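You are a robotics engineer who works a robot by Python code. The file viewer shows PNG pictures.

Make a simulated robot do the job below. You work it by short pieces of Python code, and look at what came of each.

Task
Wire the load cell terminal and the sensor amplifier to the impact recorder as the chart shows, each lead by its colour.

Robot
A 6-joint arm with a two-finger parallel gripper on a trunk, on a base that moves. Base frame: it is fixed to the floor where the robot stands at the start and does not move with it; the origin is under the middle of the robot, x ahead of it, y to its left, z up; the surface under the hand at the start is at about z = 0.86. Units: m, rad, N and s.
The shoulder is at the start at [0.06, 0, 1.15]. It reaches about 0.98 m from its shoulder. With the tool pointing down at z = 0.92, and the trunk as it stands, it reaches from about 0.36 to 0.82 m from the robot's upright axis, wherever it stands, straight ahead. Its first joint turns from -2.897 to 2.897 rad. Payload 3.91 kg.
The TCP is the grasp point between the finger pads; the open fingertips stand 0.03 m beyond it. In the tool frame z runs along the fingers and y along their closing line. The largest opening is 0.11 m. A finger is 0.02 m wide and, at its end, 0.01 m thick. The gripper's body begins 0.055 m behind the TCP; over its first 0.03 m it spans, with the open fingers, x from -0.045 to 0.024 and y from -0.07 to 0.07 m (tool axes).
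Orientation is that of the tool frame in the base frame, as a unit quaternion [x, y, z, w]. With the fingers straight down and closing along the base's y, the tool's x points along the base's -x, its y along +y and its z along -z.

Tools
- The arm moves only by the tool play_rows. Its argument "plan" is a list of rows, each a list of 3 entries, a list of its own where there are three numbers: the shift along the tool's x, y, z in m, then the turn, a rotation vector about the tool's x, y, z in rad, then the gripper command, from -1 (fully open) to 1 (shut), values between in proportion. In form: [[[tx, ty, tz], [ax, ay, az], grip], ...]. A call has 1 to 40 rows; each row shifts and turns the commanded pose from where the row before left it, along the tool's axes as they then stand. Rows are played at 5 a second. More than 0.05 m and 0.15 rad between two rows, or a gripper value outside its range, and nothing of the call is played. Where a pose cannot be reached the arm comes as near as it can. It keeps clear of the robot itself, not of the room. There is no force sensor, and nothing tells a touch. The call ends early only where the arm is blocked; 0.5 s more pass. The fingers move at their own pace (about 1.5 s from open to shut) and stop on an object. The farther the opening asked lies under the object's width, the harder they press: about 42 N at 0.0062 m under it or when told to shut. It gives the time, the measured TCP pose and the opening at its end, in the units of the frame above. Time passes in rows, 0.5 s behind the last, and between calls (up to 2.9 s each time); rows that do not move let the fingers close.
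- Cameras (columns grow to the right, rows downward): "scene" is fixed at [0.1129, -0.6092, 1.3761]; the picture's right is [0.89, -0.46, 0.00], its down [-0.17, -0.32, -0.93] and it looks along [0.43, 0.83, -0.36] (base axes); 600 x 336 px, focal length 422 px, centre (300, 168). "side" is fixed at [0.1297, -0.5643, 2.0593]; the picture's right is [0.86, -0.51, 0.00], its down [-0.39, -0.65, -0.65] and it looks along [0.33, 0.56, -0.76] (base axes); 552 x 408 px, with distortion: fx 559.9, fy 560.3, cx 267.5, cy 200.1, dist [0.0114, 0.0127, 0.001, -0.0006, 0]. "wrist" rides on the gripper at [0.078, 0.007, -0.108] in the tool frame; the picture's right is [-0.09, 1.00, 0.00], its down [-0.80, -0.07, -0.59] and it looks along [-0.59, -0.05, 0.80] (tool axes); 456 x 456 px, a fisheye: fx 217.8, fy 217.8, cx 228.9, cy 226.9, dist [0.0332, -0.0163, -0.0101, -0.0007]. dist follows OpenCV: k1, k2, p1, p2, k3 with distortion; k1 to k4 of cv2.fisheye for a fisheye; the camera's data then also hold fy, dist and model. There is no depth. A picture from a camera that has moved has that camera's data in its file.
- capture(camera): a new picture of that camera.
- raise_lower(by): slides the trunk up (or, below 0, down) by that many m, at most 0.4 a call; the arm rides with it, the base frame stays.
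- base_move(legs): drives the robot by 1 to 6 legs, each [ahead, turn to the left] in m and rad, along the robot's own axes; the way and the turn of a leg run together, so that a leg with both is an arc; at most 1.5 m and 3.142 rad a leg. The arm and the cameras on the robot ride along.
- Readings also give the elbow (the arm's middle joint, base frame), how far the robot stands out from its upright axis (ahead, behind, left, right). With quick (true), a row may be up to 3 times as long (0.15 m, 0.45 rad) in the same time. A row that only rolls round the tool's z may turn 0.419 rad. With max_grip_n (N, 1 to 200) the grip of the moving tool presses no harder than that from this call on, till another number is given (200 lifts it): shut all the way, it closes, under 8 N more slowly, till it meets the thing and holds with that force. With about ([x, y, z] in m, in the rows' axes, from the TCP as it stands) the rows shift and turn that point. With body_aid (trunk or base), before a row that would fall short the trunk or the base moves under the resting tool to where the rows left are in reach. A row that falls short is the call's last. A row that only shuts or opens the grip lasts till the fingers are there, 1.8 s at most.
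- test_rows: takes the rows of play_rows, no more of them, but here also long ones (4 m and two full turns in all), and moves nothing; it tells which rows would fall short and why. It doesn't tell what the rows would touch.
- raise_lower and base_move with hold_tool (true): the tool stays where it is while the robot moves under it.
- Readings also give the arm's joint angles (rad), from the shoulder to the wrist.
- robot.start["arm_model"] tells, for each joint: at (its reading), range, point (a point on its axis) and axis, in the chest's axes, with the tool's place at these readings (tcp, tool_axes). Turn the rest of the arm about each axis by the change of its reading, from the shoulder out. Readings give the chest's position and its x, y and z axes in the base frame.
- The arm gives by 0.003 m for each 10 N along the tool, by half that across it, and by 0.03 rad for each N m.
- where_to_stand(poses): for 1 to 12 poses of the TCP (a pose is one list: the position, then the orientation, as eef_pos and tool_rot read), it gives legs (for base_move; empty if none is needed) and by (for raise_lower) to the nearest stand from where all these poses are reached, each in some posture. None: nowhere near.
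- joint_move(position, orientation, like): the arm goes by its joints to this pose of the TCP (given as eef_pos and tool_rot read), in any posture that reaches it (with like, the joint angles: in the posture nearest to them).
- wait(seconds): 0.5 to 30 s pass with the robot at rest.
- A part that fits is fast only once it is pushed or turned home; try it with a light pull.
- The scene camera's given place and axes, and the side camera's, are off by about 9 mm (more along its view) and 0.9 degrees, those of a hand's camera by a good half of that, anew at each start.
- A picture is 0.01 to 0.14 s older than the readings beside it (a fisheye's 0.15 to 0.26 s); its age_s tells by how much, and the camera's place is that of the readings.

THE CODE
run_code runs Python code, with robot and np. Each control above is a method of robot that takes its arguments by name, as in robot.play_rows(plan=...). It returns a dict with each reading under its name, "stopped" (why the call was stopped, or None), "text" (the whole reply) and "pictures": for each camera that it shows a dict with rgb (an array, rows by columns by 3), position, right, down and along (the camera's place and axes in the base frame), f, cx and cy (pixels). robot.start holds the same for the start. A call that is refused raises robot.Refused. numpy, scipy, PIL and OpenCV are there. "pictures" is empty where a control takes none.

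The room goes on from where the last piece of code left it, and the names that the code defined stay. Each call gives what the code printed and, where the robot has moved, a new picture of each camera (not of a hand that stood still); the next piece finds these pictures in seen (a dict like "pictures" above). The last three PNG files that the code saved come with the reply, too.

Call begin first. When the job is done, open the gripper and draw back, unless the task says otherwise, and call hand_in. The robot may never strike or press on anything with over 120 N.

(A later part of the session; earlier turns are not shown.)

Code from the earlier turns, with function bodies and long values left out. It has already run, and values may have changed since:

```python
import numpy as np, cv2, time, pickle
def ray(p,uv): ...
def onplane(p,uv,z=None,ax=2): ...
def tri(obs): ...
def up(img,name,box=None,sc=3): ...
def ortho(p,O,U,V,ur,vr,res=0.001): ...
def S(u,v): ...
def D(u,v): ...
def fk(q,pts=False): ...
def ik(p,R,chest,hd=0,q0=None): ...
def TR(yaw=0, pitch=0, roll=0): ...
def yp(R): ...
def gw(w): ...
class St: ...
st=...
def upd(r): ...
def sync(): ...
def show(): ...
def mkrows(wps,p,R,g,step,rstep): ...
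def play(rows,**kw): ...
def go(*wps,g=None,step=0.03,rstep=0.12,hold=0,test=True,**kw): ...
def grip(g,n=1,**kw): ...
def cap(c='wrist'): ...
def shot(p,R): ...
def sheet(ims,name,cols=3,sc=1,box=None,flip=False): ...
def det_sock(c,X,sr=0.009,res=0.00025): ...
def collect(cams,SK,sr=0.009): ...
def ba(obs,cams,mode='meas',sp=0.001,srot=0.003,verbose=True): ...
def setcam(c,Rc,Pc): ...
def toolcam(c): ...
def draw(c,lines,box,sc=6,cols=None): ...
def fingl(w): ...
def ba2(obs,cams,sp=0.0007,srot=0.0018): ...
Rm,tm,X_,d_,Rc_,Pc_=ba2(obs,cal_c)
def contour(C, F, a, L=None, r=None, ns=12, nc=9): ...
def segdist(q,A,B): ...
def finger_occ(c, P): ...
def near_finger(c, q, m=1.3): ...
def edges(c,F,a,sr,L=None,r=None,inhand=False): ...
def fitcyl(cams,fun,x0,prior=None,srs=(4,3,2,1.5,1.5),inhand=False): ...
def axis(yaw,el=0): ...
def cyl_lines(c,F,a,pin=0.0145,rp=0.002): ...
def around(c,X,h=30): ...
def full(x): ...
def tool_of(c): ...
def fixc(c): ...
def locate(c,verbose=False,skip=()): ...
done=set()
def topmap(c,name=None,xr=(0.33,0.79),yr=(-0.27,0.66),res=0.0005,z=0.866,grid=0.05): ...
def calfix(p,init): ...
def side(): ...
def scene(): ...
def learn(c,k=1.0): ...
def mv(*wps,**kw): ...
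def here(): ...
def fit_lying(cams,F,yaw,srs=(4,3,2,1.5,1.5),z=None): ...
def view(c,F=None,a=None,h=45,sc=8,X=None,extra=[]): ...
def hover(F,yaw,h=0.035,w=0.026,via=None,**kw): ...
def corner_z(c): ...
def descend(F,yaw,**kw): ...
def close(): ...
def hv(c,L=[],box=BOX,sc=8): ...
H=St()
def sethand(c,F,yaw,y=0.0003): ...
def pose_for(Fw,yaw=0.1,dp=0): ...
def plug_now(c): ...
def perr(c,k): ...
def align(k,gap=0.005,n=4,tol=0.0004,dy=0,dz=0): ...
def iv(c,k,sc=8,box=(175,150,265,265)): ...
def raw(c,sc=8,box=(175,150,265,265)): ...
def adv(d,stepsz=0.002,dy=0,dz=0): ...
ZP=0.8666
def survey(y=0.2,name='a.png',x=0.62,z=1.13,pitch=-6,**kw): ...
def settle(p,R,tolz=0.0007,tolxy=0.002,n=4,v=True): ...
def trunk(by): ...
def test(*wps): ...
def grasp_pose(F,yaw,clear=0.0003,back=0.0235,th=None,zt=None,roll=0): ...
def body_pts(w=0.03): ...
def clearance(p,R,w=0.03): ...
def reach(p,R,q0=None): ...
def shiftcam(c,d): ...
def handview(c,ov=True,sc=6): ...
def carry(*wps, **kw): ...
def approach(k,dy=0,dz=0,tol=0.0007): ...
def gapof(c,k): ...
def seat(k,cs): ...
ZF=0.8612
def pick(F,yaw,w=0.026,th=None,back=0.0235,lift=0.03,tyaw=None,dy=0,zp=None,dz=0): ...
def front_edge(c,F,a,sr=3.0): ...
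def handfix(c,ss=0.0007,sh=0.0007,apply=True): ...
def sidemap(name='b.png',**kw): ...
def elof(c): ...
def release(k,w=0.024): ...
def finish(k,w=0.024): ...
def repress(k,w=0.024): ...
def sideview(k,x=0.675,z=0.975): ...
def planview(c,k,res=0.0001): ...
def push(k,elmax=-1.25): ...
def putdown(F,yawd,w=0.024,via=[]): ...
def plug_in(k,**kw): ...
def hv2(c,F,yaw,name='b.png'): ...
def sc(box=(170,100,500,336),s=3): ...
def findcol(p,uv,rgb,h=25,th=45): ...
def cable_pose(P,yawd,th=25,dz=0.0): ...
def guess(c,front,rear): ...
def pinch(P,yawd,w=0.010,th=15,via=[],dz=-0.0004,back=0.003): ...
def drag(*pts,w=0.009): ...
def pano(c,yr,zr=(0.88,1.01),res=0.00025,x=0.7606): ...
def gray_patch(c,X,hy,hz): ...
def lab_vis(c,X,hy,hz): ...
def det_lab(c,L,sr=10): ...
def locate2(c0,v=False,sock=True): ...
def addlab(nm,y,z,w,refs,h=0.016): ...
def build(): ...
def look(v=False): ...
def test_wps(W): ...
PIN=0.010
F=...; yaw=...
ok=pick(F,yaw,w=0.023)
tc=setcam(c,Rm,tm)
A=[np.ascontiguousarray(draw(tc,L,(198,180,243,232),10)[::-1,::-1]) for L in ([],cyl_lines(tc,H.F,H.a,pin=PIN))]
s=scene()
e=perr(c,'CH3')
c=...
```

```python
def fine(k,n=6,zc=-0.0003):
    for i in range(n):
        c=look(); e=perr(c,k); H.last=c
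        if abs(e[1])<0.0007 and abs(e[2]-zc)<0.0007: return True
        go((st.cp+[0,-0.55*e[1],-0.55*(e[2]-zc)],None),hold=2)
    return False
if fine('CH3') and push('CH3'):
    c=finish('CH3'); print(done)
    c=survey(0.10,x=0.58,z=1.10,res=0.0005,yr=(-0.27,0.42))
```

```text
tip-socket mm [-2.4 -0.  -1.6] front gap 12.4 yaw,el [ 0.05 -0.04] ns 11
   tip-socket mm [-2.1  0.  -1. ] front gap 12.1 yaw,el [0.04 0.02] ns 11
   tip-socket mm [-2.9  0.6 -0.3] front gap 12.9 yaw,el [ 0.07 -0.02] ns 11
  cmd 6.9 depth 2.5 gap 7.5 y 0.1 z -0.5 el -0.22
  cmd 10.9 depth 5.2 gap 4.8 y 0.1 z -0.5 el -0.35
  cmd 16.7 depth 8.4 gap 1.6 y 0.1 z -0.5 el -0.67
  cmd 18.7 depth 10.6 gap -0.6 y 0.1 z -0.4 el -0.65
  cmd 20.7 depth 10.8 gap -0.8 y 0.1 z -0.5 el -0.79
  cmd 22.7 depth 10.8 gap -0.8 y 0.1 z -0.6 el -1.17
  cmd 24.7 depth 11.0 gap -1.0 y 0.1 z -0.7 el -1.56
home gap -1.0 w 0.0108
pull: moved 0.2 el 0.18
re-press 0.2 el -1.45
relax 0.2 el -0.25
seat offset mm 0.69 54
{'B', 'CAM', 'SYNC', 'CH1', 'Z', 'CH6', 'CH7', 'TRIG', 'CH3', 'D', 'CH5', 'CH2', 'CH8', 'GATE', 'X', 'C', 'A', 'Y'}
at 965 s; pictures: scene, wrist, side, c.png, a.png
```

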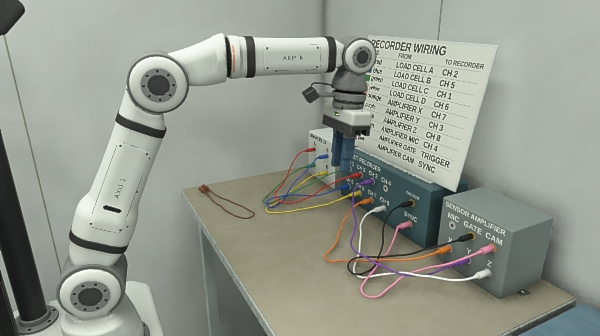

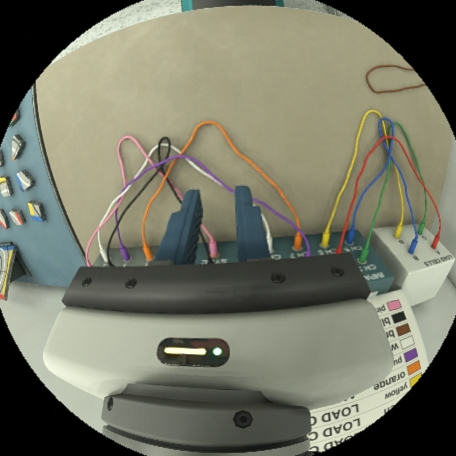

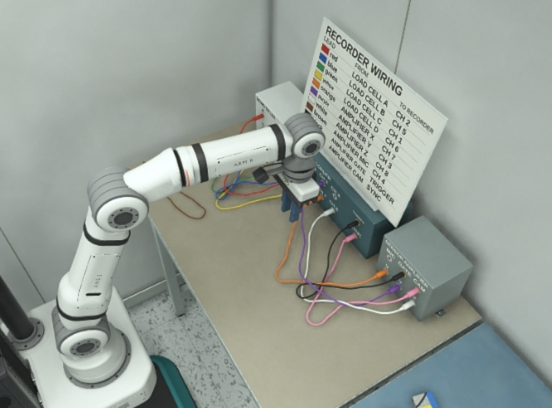

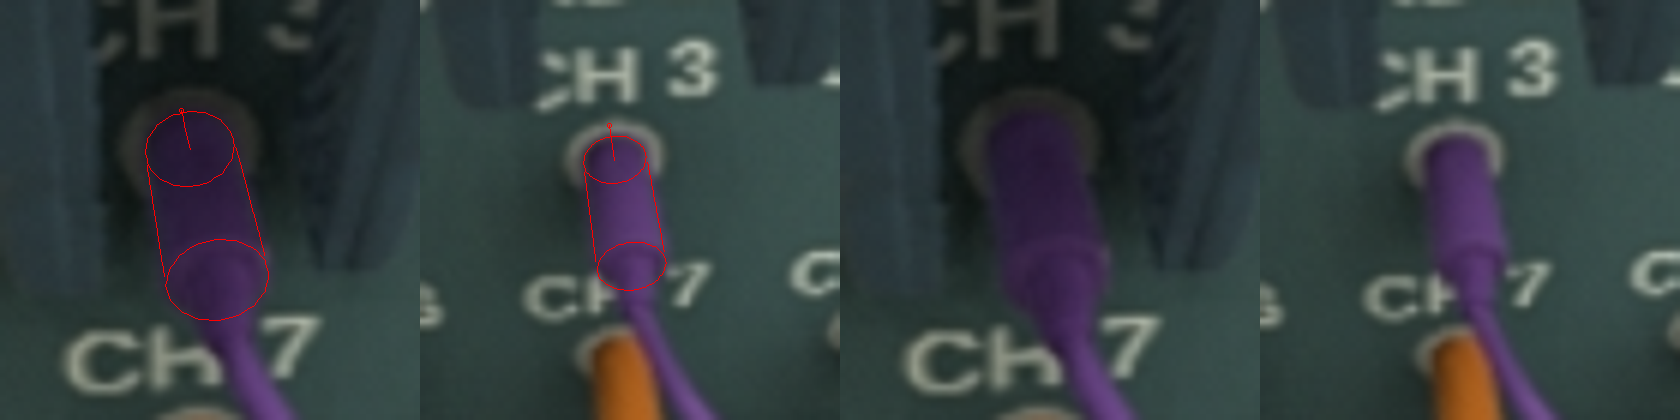

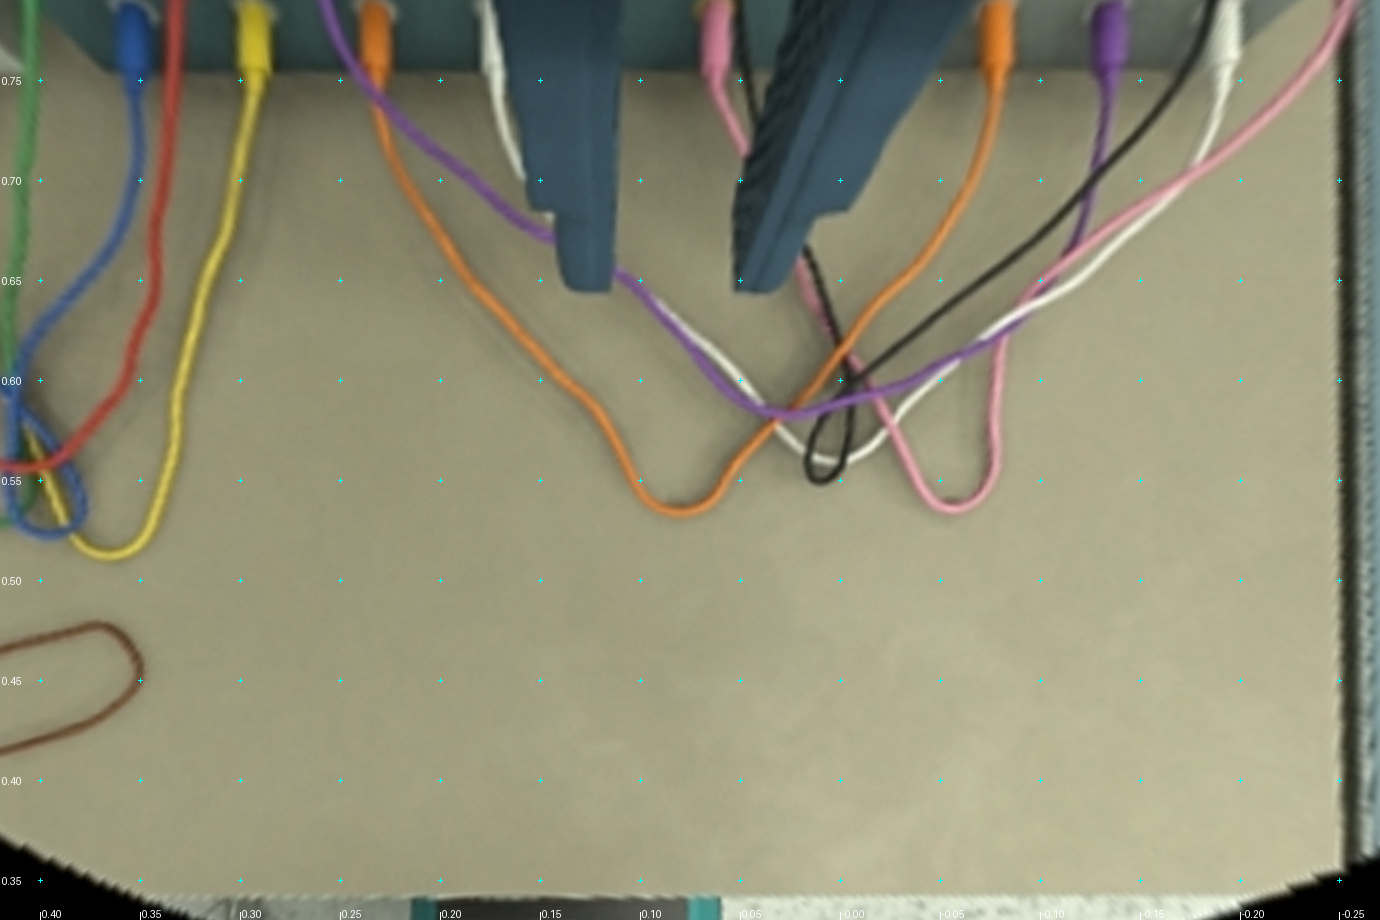

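```python
Fm=np.array([0.398,0.614,ZP]); yw=np.radians(96); p,R=grasp_pose(Fm,yw,clear=0); print(reach(p,R,[-0.7,0.4,0,1.6,0,1,-1]),clearance(p,R,0.042))
mv(([0.48,0.35,1.08],TR(50,10)),(p+[0,-0.02,0.12],R),(p+[0,0,0.035],R),g=gw(0.040),hold=2); c=look(True); learn(c); show()
topmap(c,'a.png',xr=(0.34,0.46),yr=(0.52,0.66),res=0.0002,z=ZP,grid=0.01)
```

```text
(array([-0.76,  0.28,  0.  ,  1.95,  0.54,  0.71, -1.29]), np.float64(0.0)) {'panel': 279.6, 'wall': 117, 'camz': 76}
t 970.2 p [0.4    0.5896 0.9237] ypr [96.33 25.2   0.08] w 0.0401 q [-0.768, 0.241, 0.0, 1.908, 0.501, 0.78, -1.237] cmd-meas [12.9 -1.8  6.3]
at 970 s; pictures: scene, wrist, side, a.png
```

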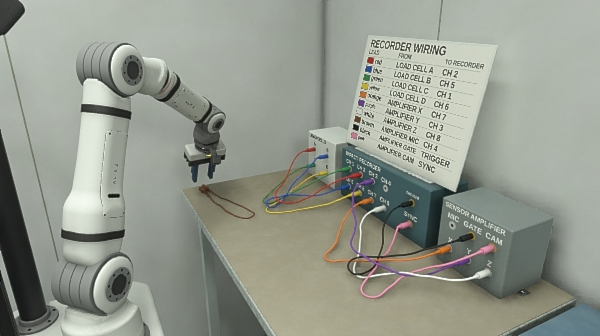

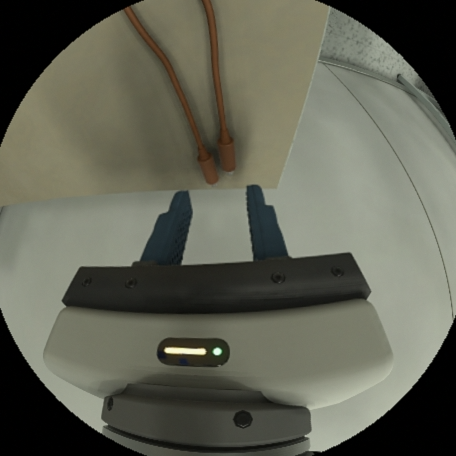

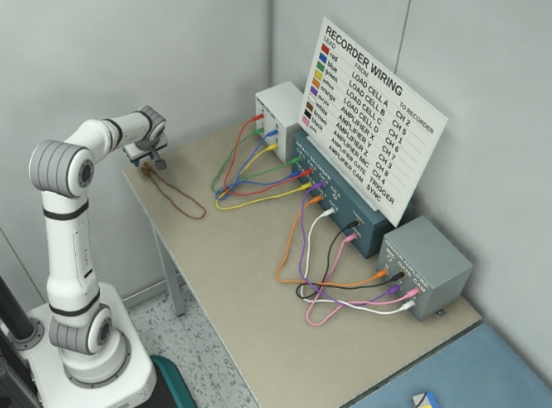

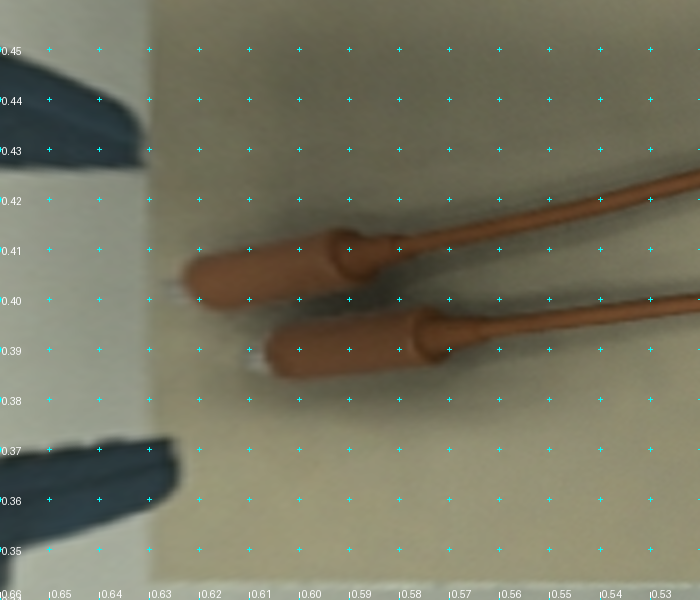

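```python
Fm2=Fm+axis(yw+np.pi/2)*0.0012; p,R=grasp_pose(Fm2,yw,clear=0.0008)
mv((p+[0,0,0.02],R,0.01),(p+[0,0,0.007],R,0.006),g=gw(0.040),hold=2); c=look(); learn(c,0.7); ca=c
mv((p,R,0.004),hold=2); cb=look(); print(((tool_of(cb)[0]-p)*1000).round(1))
cc=close()
p1,R1=here(); mv((p1+[0,0,0.03],R1,0.008),hold=2); cd=look(); print(st.r['gripper_width'])
sheet([raw(x,3,(140,120,300,250)) for x in (ca,cb,cc,cd)],'a.png',4)
```

```text
[ 1.8 -0.8  2.5]
width 0.0
0.0
at 976 s; pictures: scene, wrist, side, a.png
```

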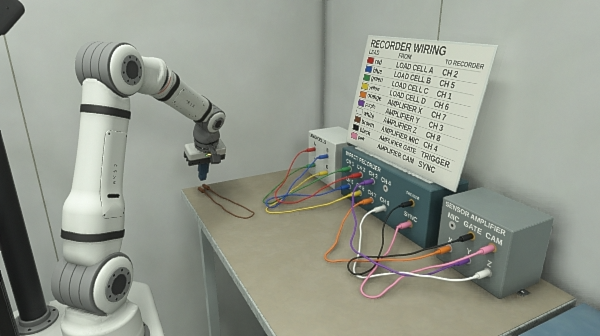

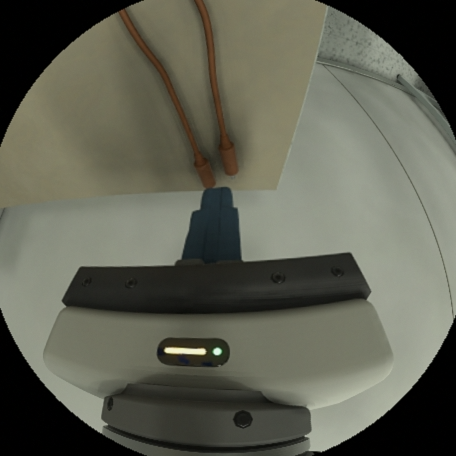

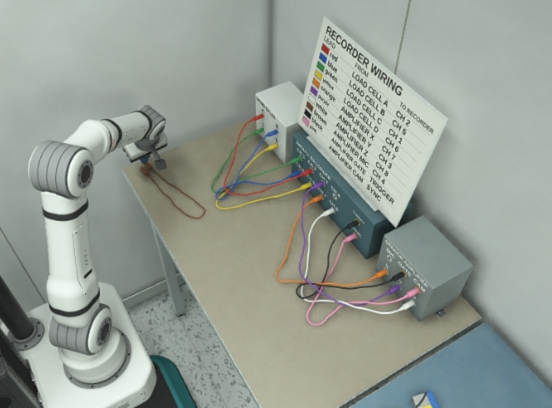

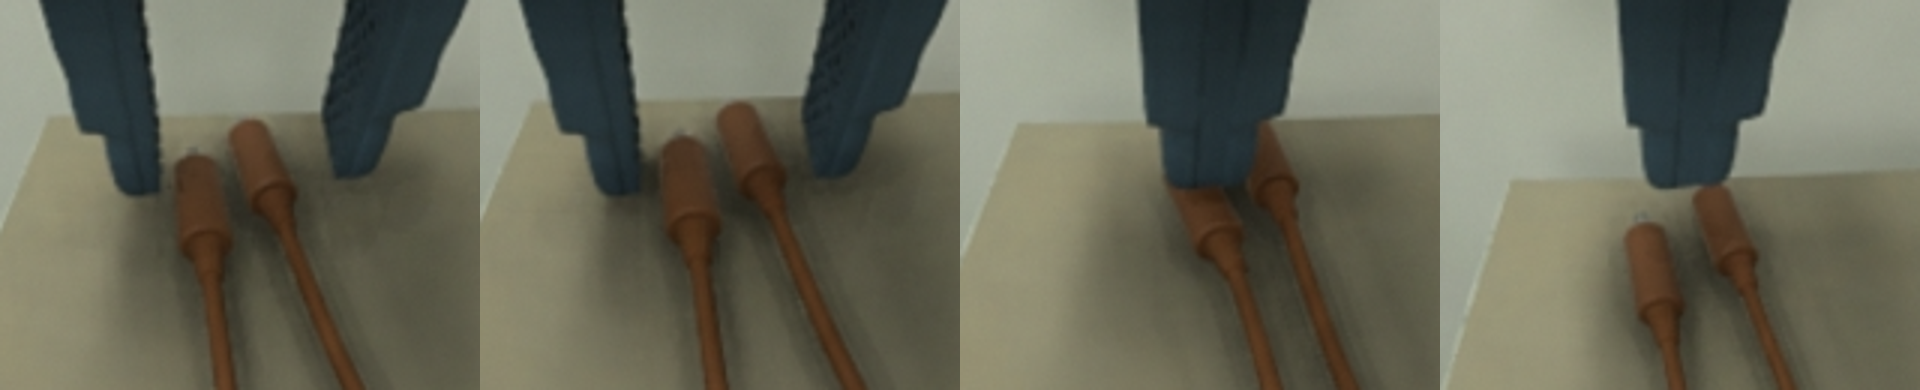

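```python
topmap(cd,'c.png',xr=(0.34,0.46),yr=(0.52,0.66),res=0.0003,z=ZP,grid=0.01)
p1,R1=here(); R=TR(0,15); P=np.array([0.455,0.353]); p=np.r_[P-axis(0)[:2]*0.004,ZF]-R@np.array([0.01,0,0.03])
mv((p1+[0,-0.02,0.06],R1),(p+[0,0,0.10],R),(p+[0,0,0.035],R),g=gw(0.012),hold=2); c=look(True); learn(c)
topmap(c,'a.png',xr=(0.39,0.53),yr=(0.30,0.44),res=0.0002,z=0.863,grid=0.01)
print(reach(p,R),reach(p+[0,-0.17,0],R),reach(p+[0,-0.35,0],R))
```

```text
(array([-0.48,  0.05,  0.  ,  2.21, -0.2 ,  0.66,  0.63]), np.float64(0.0)) (array([ 0.  , -0.05,  0.  ,  2.33, -0.  ,  0.6 ,  0.  ]), np.float64(0.0)) (array([ 0.51,  0.06,  0.  ,  2.2 ,  0.21,  0.66, -0.65]), np.float64(0.0))
at 980 s; pictures: scene, wrist, side, c.png, a.png
```

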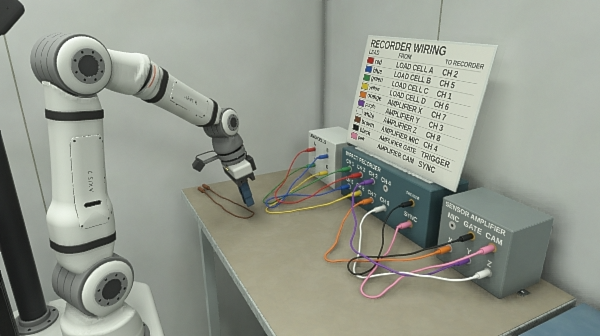

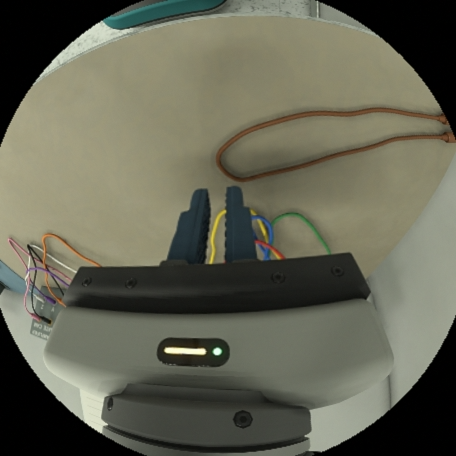

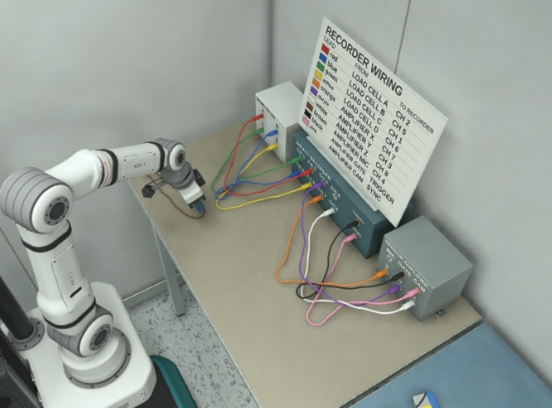

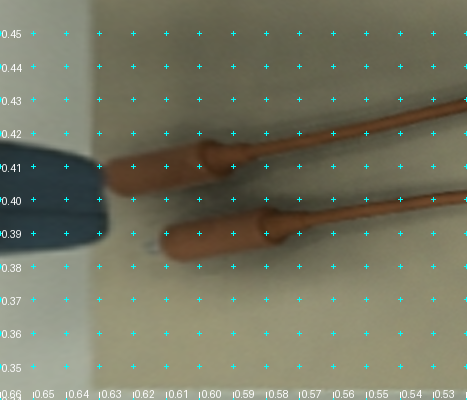

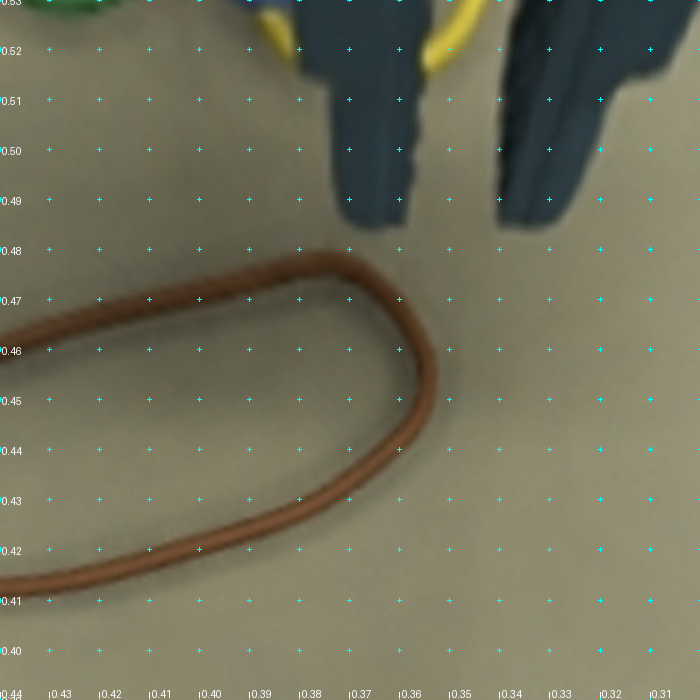

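```python
ok=pinch([0.454,0.3548],0,w=0.012); print(ok)
if ok:
    H.pz+=0.003
    c=drag(([0.456,0.34],-2),([0.465,0.2],-10),([0.462,0.0],-10),w=0.012)
    c=survey(0.14,x=0.52,z=1.05,res=0.0004,yr=(-0.1,0.42))
```

```text
pinch err [-0.8  0.5 -1.2]
w 0.0022
True
w 0.0022
at 1000 s; pictures: scene, wrist, side, b.png, a.png
```

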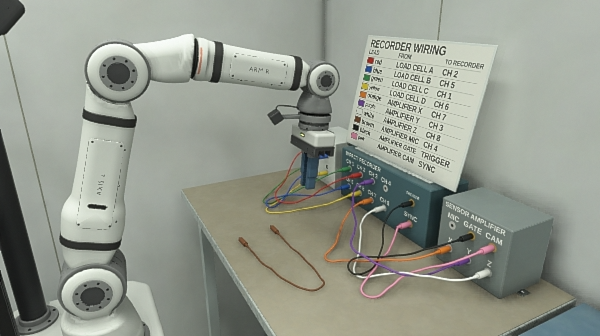

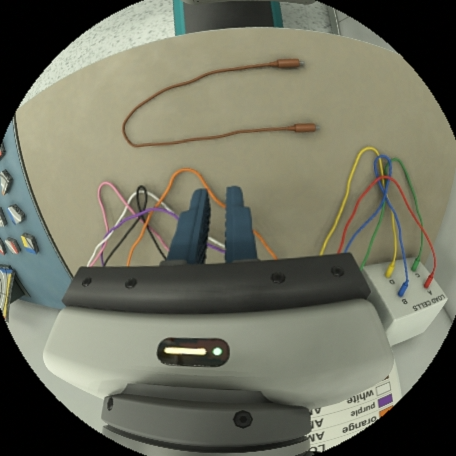

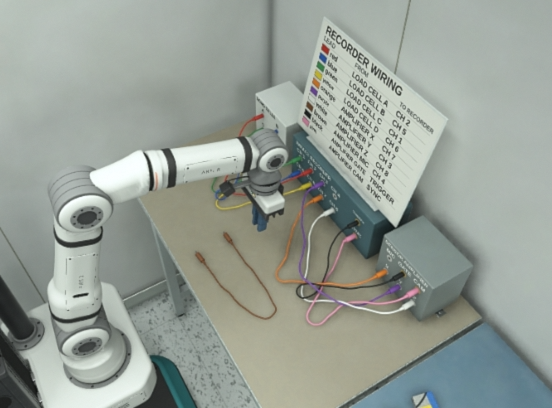

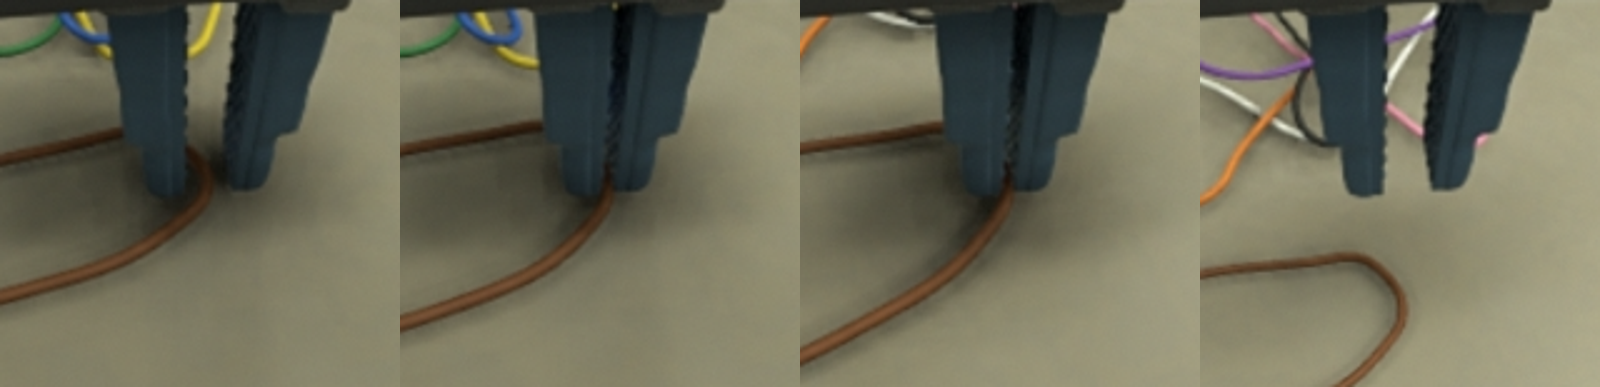

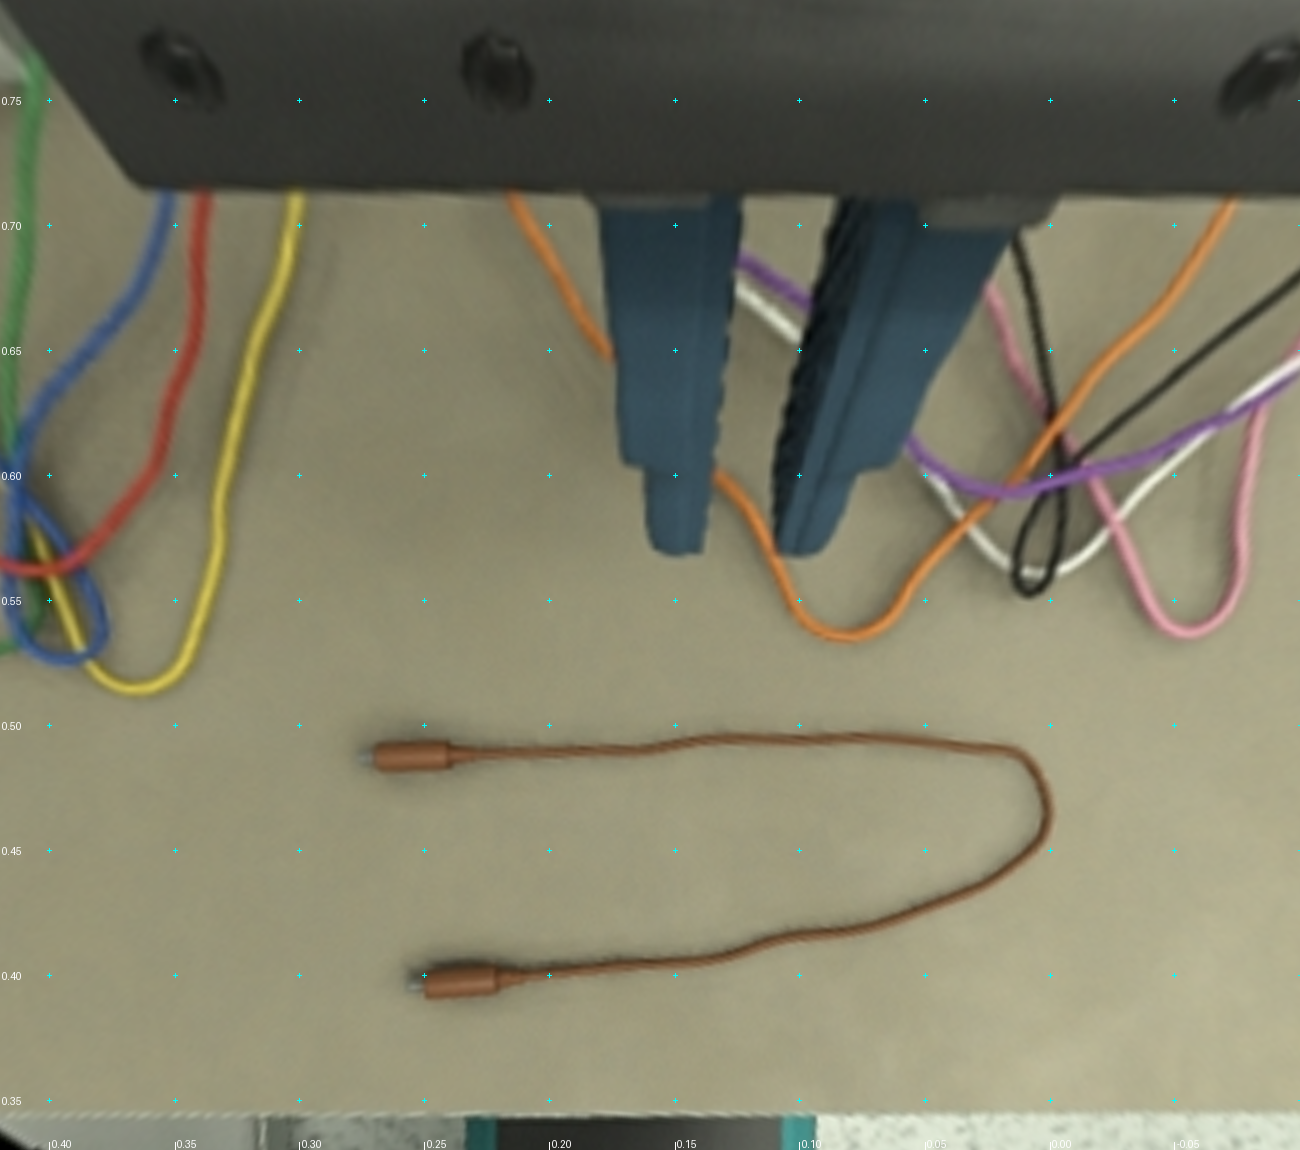

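```python
PIN=0.010
c,F,yaw=hover([0.487,0.269],np.radians(91),w=0.023,via=[([0.49,0.24,1.01],TR(91,25))]); hv2(c,F,yaw)
ok=pick(F,yaw,w=0.023)
if ok and H.w>0.009:
    W=[([0.52,0.255,0.945],80),([0.60,0.185,1.01],52),([0.665,0.07,1.03],20),([0.695,-0.04,1.01],-6),([0.710,-0.057,0.966],0)]
    print([clearance(*pose_for(w[0],w[1]))['panel'] for w in W])
    carry(*W,step=0.015,hold=2)
    c=look(True); perr(c,'MIC'); tc=setcam(c,Rm,tm); handfix(c,apply=False)
    sheet([np.ascontiguousarray(draw(tc,L,(198,180,243,232),12)[::-1,::-1]) for L in ([],cyl_lines(tc,H.F,H.a,pin=PIN))],'c.png',2)
```

```text
plug [0.4866 0.2687 0.8666] 91.4 n 37 med 0.14 shift [-0.4 -0.3  0. ]
pre [-0.3 -0.5  7.4] ns 0
down [-0.7  0.3  0.4] corner 0.4
width 0.0105
corner 1.2
refit [-1.   1.2  0. ] 0.8 35
handfix edge px -0.8 grad 36 ds,dh mm [-0.29 -0.49]
handfix edge px -0.5 grad 44 ds,dh mm [-0.18 -0.3 ]
hand [-0.0147  0.0001  0.0365] 24.98 w 0.0105
[181.4, 153.2, 132.8, 84.9, 54.5]
  locate2 sock 1 lab 6 d [ 0.   0.4 -2. ] [ 0.06  0.01 -0.03] res 0.05 vs sock [ 0.3  0.6 -0.9]
   tip-socket mm [-41.2  -4.4   6. ] front gap 51.2 yaw,el [-0.17  0.25] ns 7
handfix edge px -1.0 grad 55 ds,dh mm [-0.36 -0.61]
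at 1015 s; pictures: scene, wrist, side, b.png, a.png, c.png
```

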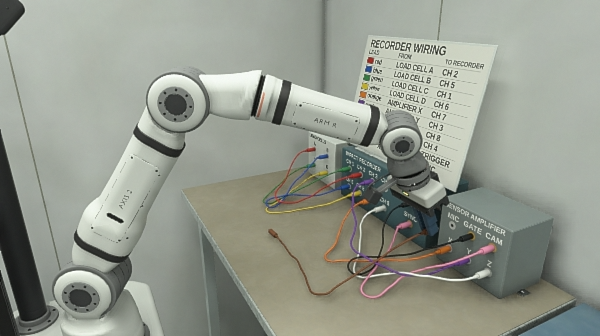

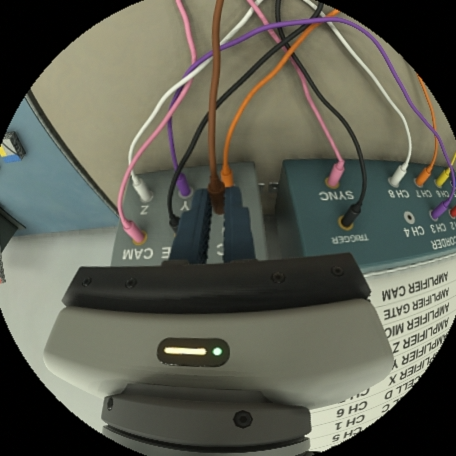

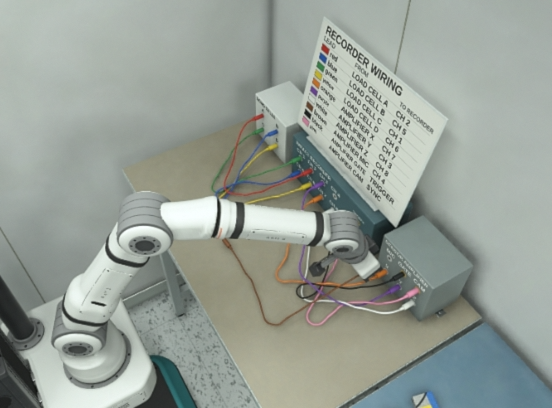

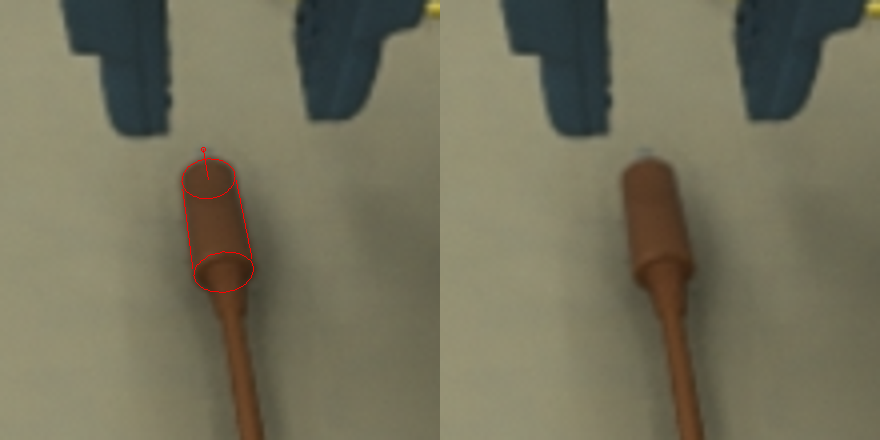

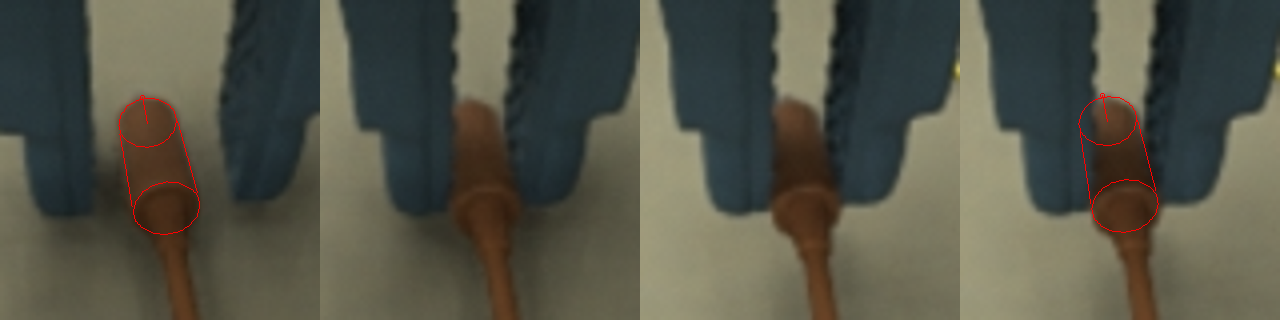

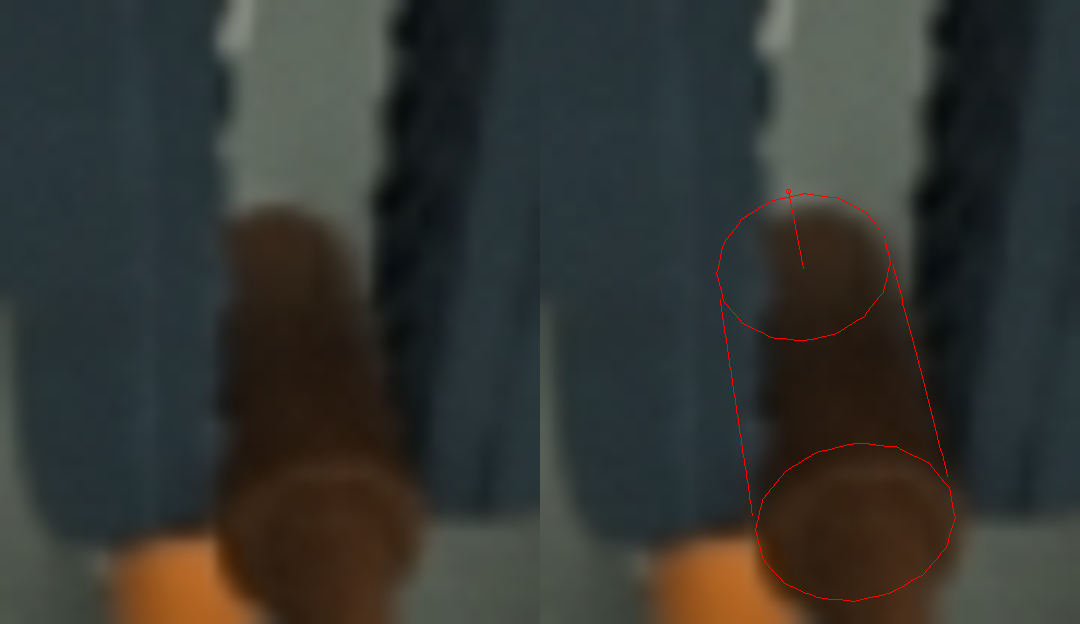

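```python
handfix(c); learn(c)
c=approach('MIC'); A=[raw(c,4),iv(c,'MIC',4)]
if fine('MIC') and push('MIC'):
    c=finish('MIC'); print(done)
    c=survey(0.16,x=0.56,z=1.08,res=0.0005,yr=(-0.2,0.42))
sheet(A,'b.png',2)
```

```text
handfix edge px -1.0 grad 55 ds,dh mm [-0.36 -0.61]
   tip-socket mm [-19.6  -0.2   0.7] front gap 29.6 yaw,el [-0.17 -0.33] ns 10
   tip-socket mm [-10.9   1.7  -0.7] front gap 20.9 yaw,el [0.17 0.08] ns 11
   tip-socket mm [-7.   0.2 -1.9] front gap 17.0 yaw,el [ 0.17 -0.07] ns 11
   tip-socket mm [-2.5 -0.2 -0.1] front gap 12.5 yaw,el [0.12 0.  ] ns 12
   tip-socket mm [-1.2 -0.1  0.5] front gap 11.2 yaw,el [0.12 0.02] ns 12
   tip-socket mm [-1.4 -0.2  0.7] front gap 11.4 yaw,el [0.13 0.02] ns 12
   tip-socket mm [-2.1  0.3  0.2] front gap 12.1 yaw,el [0.12 0.03] ns 11
  cmd 6.1 depth 3.0 gap 7.0 y 0.1 z -0.4 el -0.11
  cmd 10.1 depth 5.1 gap 4.9 y 0.1 z -0.5 el -0.47
  cmd 16.0 depth 9.4 gap 0.6 y 0.1 z -0.5 el -0.64
  cmd 18.0 depth 11.8 gap -1.8 y 0.1 z -0.6 el -0.71
  cmd 20.0 depth 11.9 gap -1.9 y 0.1 z -0.6 el -0.94
  cmd 22.0 depth 11.9 gap -1.9 y 0.1 z -0.6 el -1.06
  cmd 24.0 depth 11.9 gap -2.0 y 0.1 z -0.7 el -1.46
home gap -2.0 w 0.0105
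pull: moved 0.0 el 0.29
re-press -0.0 el -1.26
relax -0.0 el 0.19
seat offset mm 0.32 70
{'B', 'CH8', 'CH2', 'X', 'C', 'Z', 'CH6', 'CAM', 'CH3', 'CH5', 'A', 'Y', 'CH1', 'CH7', 'TRIG', 'MIC', 'D', 'GATE', 'SYNC'}
at 1035 s; pictures: scene, wrist, side, c.png, a.png, b.png
```

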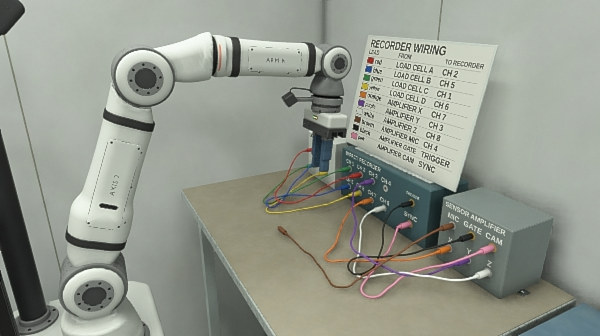

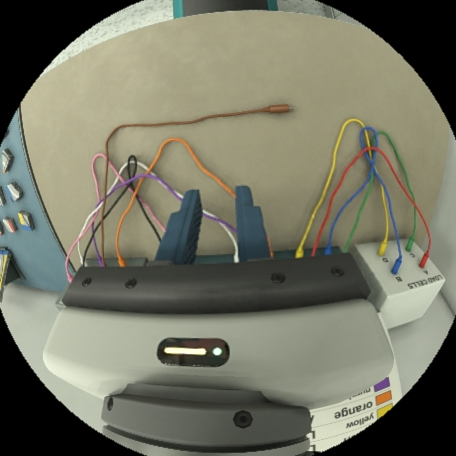

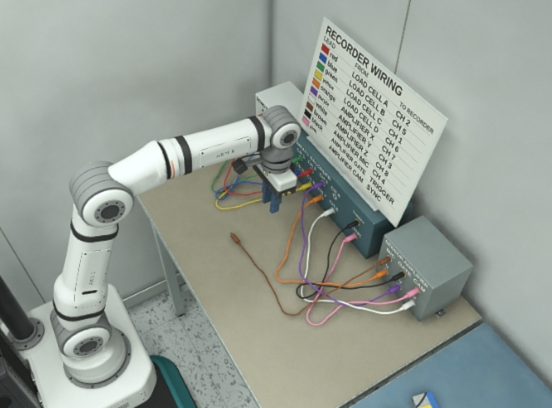

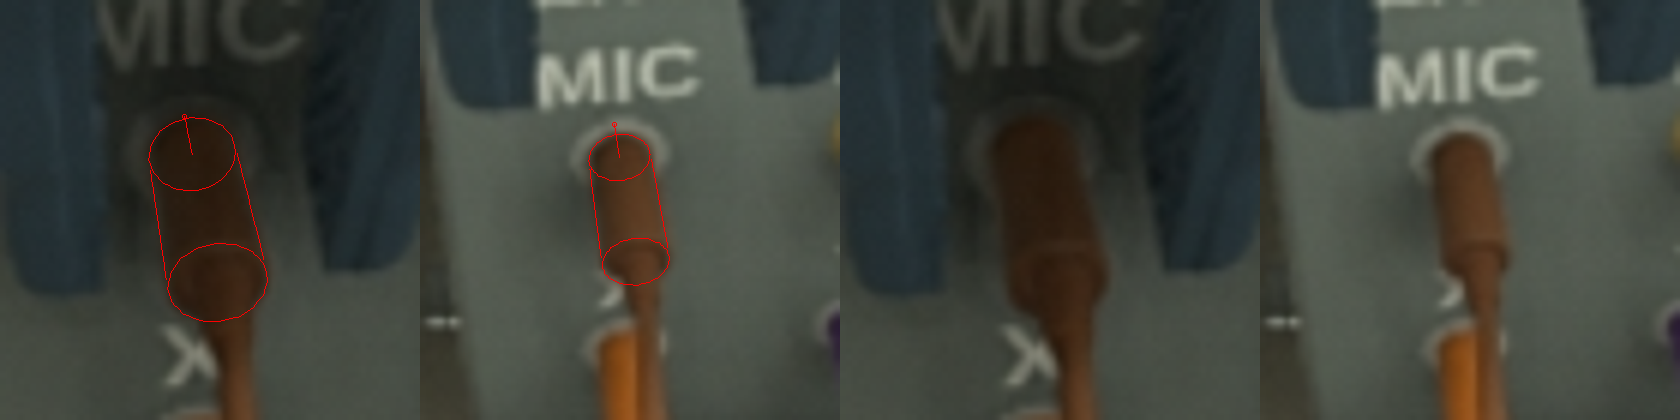

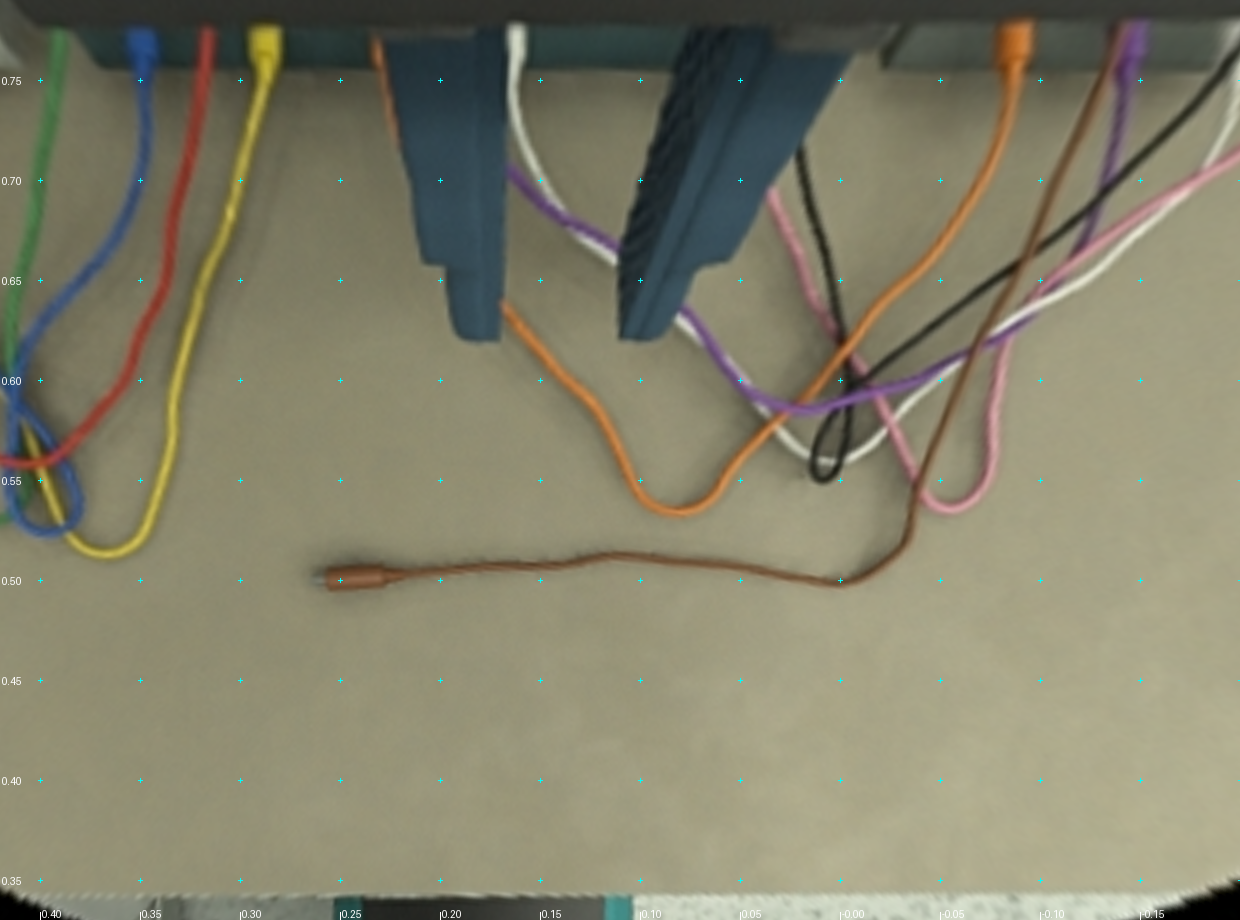

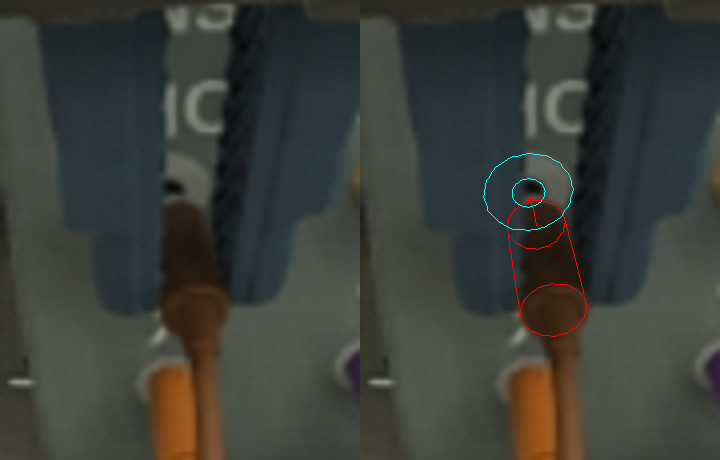

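```python
c,F,yaw=hover([0.500,0.257],np.radians(92),w=0.023,via=[([0.50,0.23,1.02],TR(92,25))]); hv2(c,F,yaw)
ok=pick(F,yaw,w=0.023)
if ok and H.w>0.009:
    W=[([0.53,0.25,0.95],80),([0.62,0.21,1.01],50),([0.69,0.175,1.01],15),([0.718,0.166,0.99],0),([0.718,0.166,0.966],0)]
    print([clearance(*pose_for(w[0],w[1]))['panel'] for w in W])
    carry(*W,step=0.015,hold=2)
    c=look(True); perr(c,'CH4'); tc=setcam(c,Rm,tm); handfix(c,apply=False)
    sheet([np.ascontiguousarray(draw(tc,L,(198,180,243,232),12)[::-1,::-1]) for L in ([],cyl_lines(tc,H.F,H.a,pin=PIN))],'c.png',2)
```

```text
plug [0.5006 0.2553 0.8666] 93.8 n 37 med 0.1 shift [ 0.6 -1.7  0. ]
pre [ 1.3 -0.7  4.6] ns 0
down [0.  0.2 0.3] corner 0.3
width 0.0109
corner -0.0
refit [0.5 1.5 0. ] 0.6 36
handfix edge px 0.2 grad 37 ds,dh mm [0.07 0.12]
handfix edge px 0.4 grad 44 ds,dh mm [0.14 0.24]
hand [-0.0147  0.0001  0.0357] 24.91 w 0.0109
[198.0, 134.2, 85.0, 46.2, 46.2]
  locate2 sock 0 lab 8 d [ 0.4 -1.1 -0.4] [-0.03 -0.01  0.  ] res 0.05 vs sock [ 0.4 -1.1 -0.4]
   tip-socket mm [-31.1  -1.3   6. ] front gap 41.1 yaw,el [-0.09 -0.16] ns 8
handfix edge px -0.2 grad 40 ds,dh mm [-0.07 -0.12]
at 1048 s; pictures: scene, wrist, side, b.png, a.png, c.png
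```

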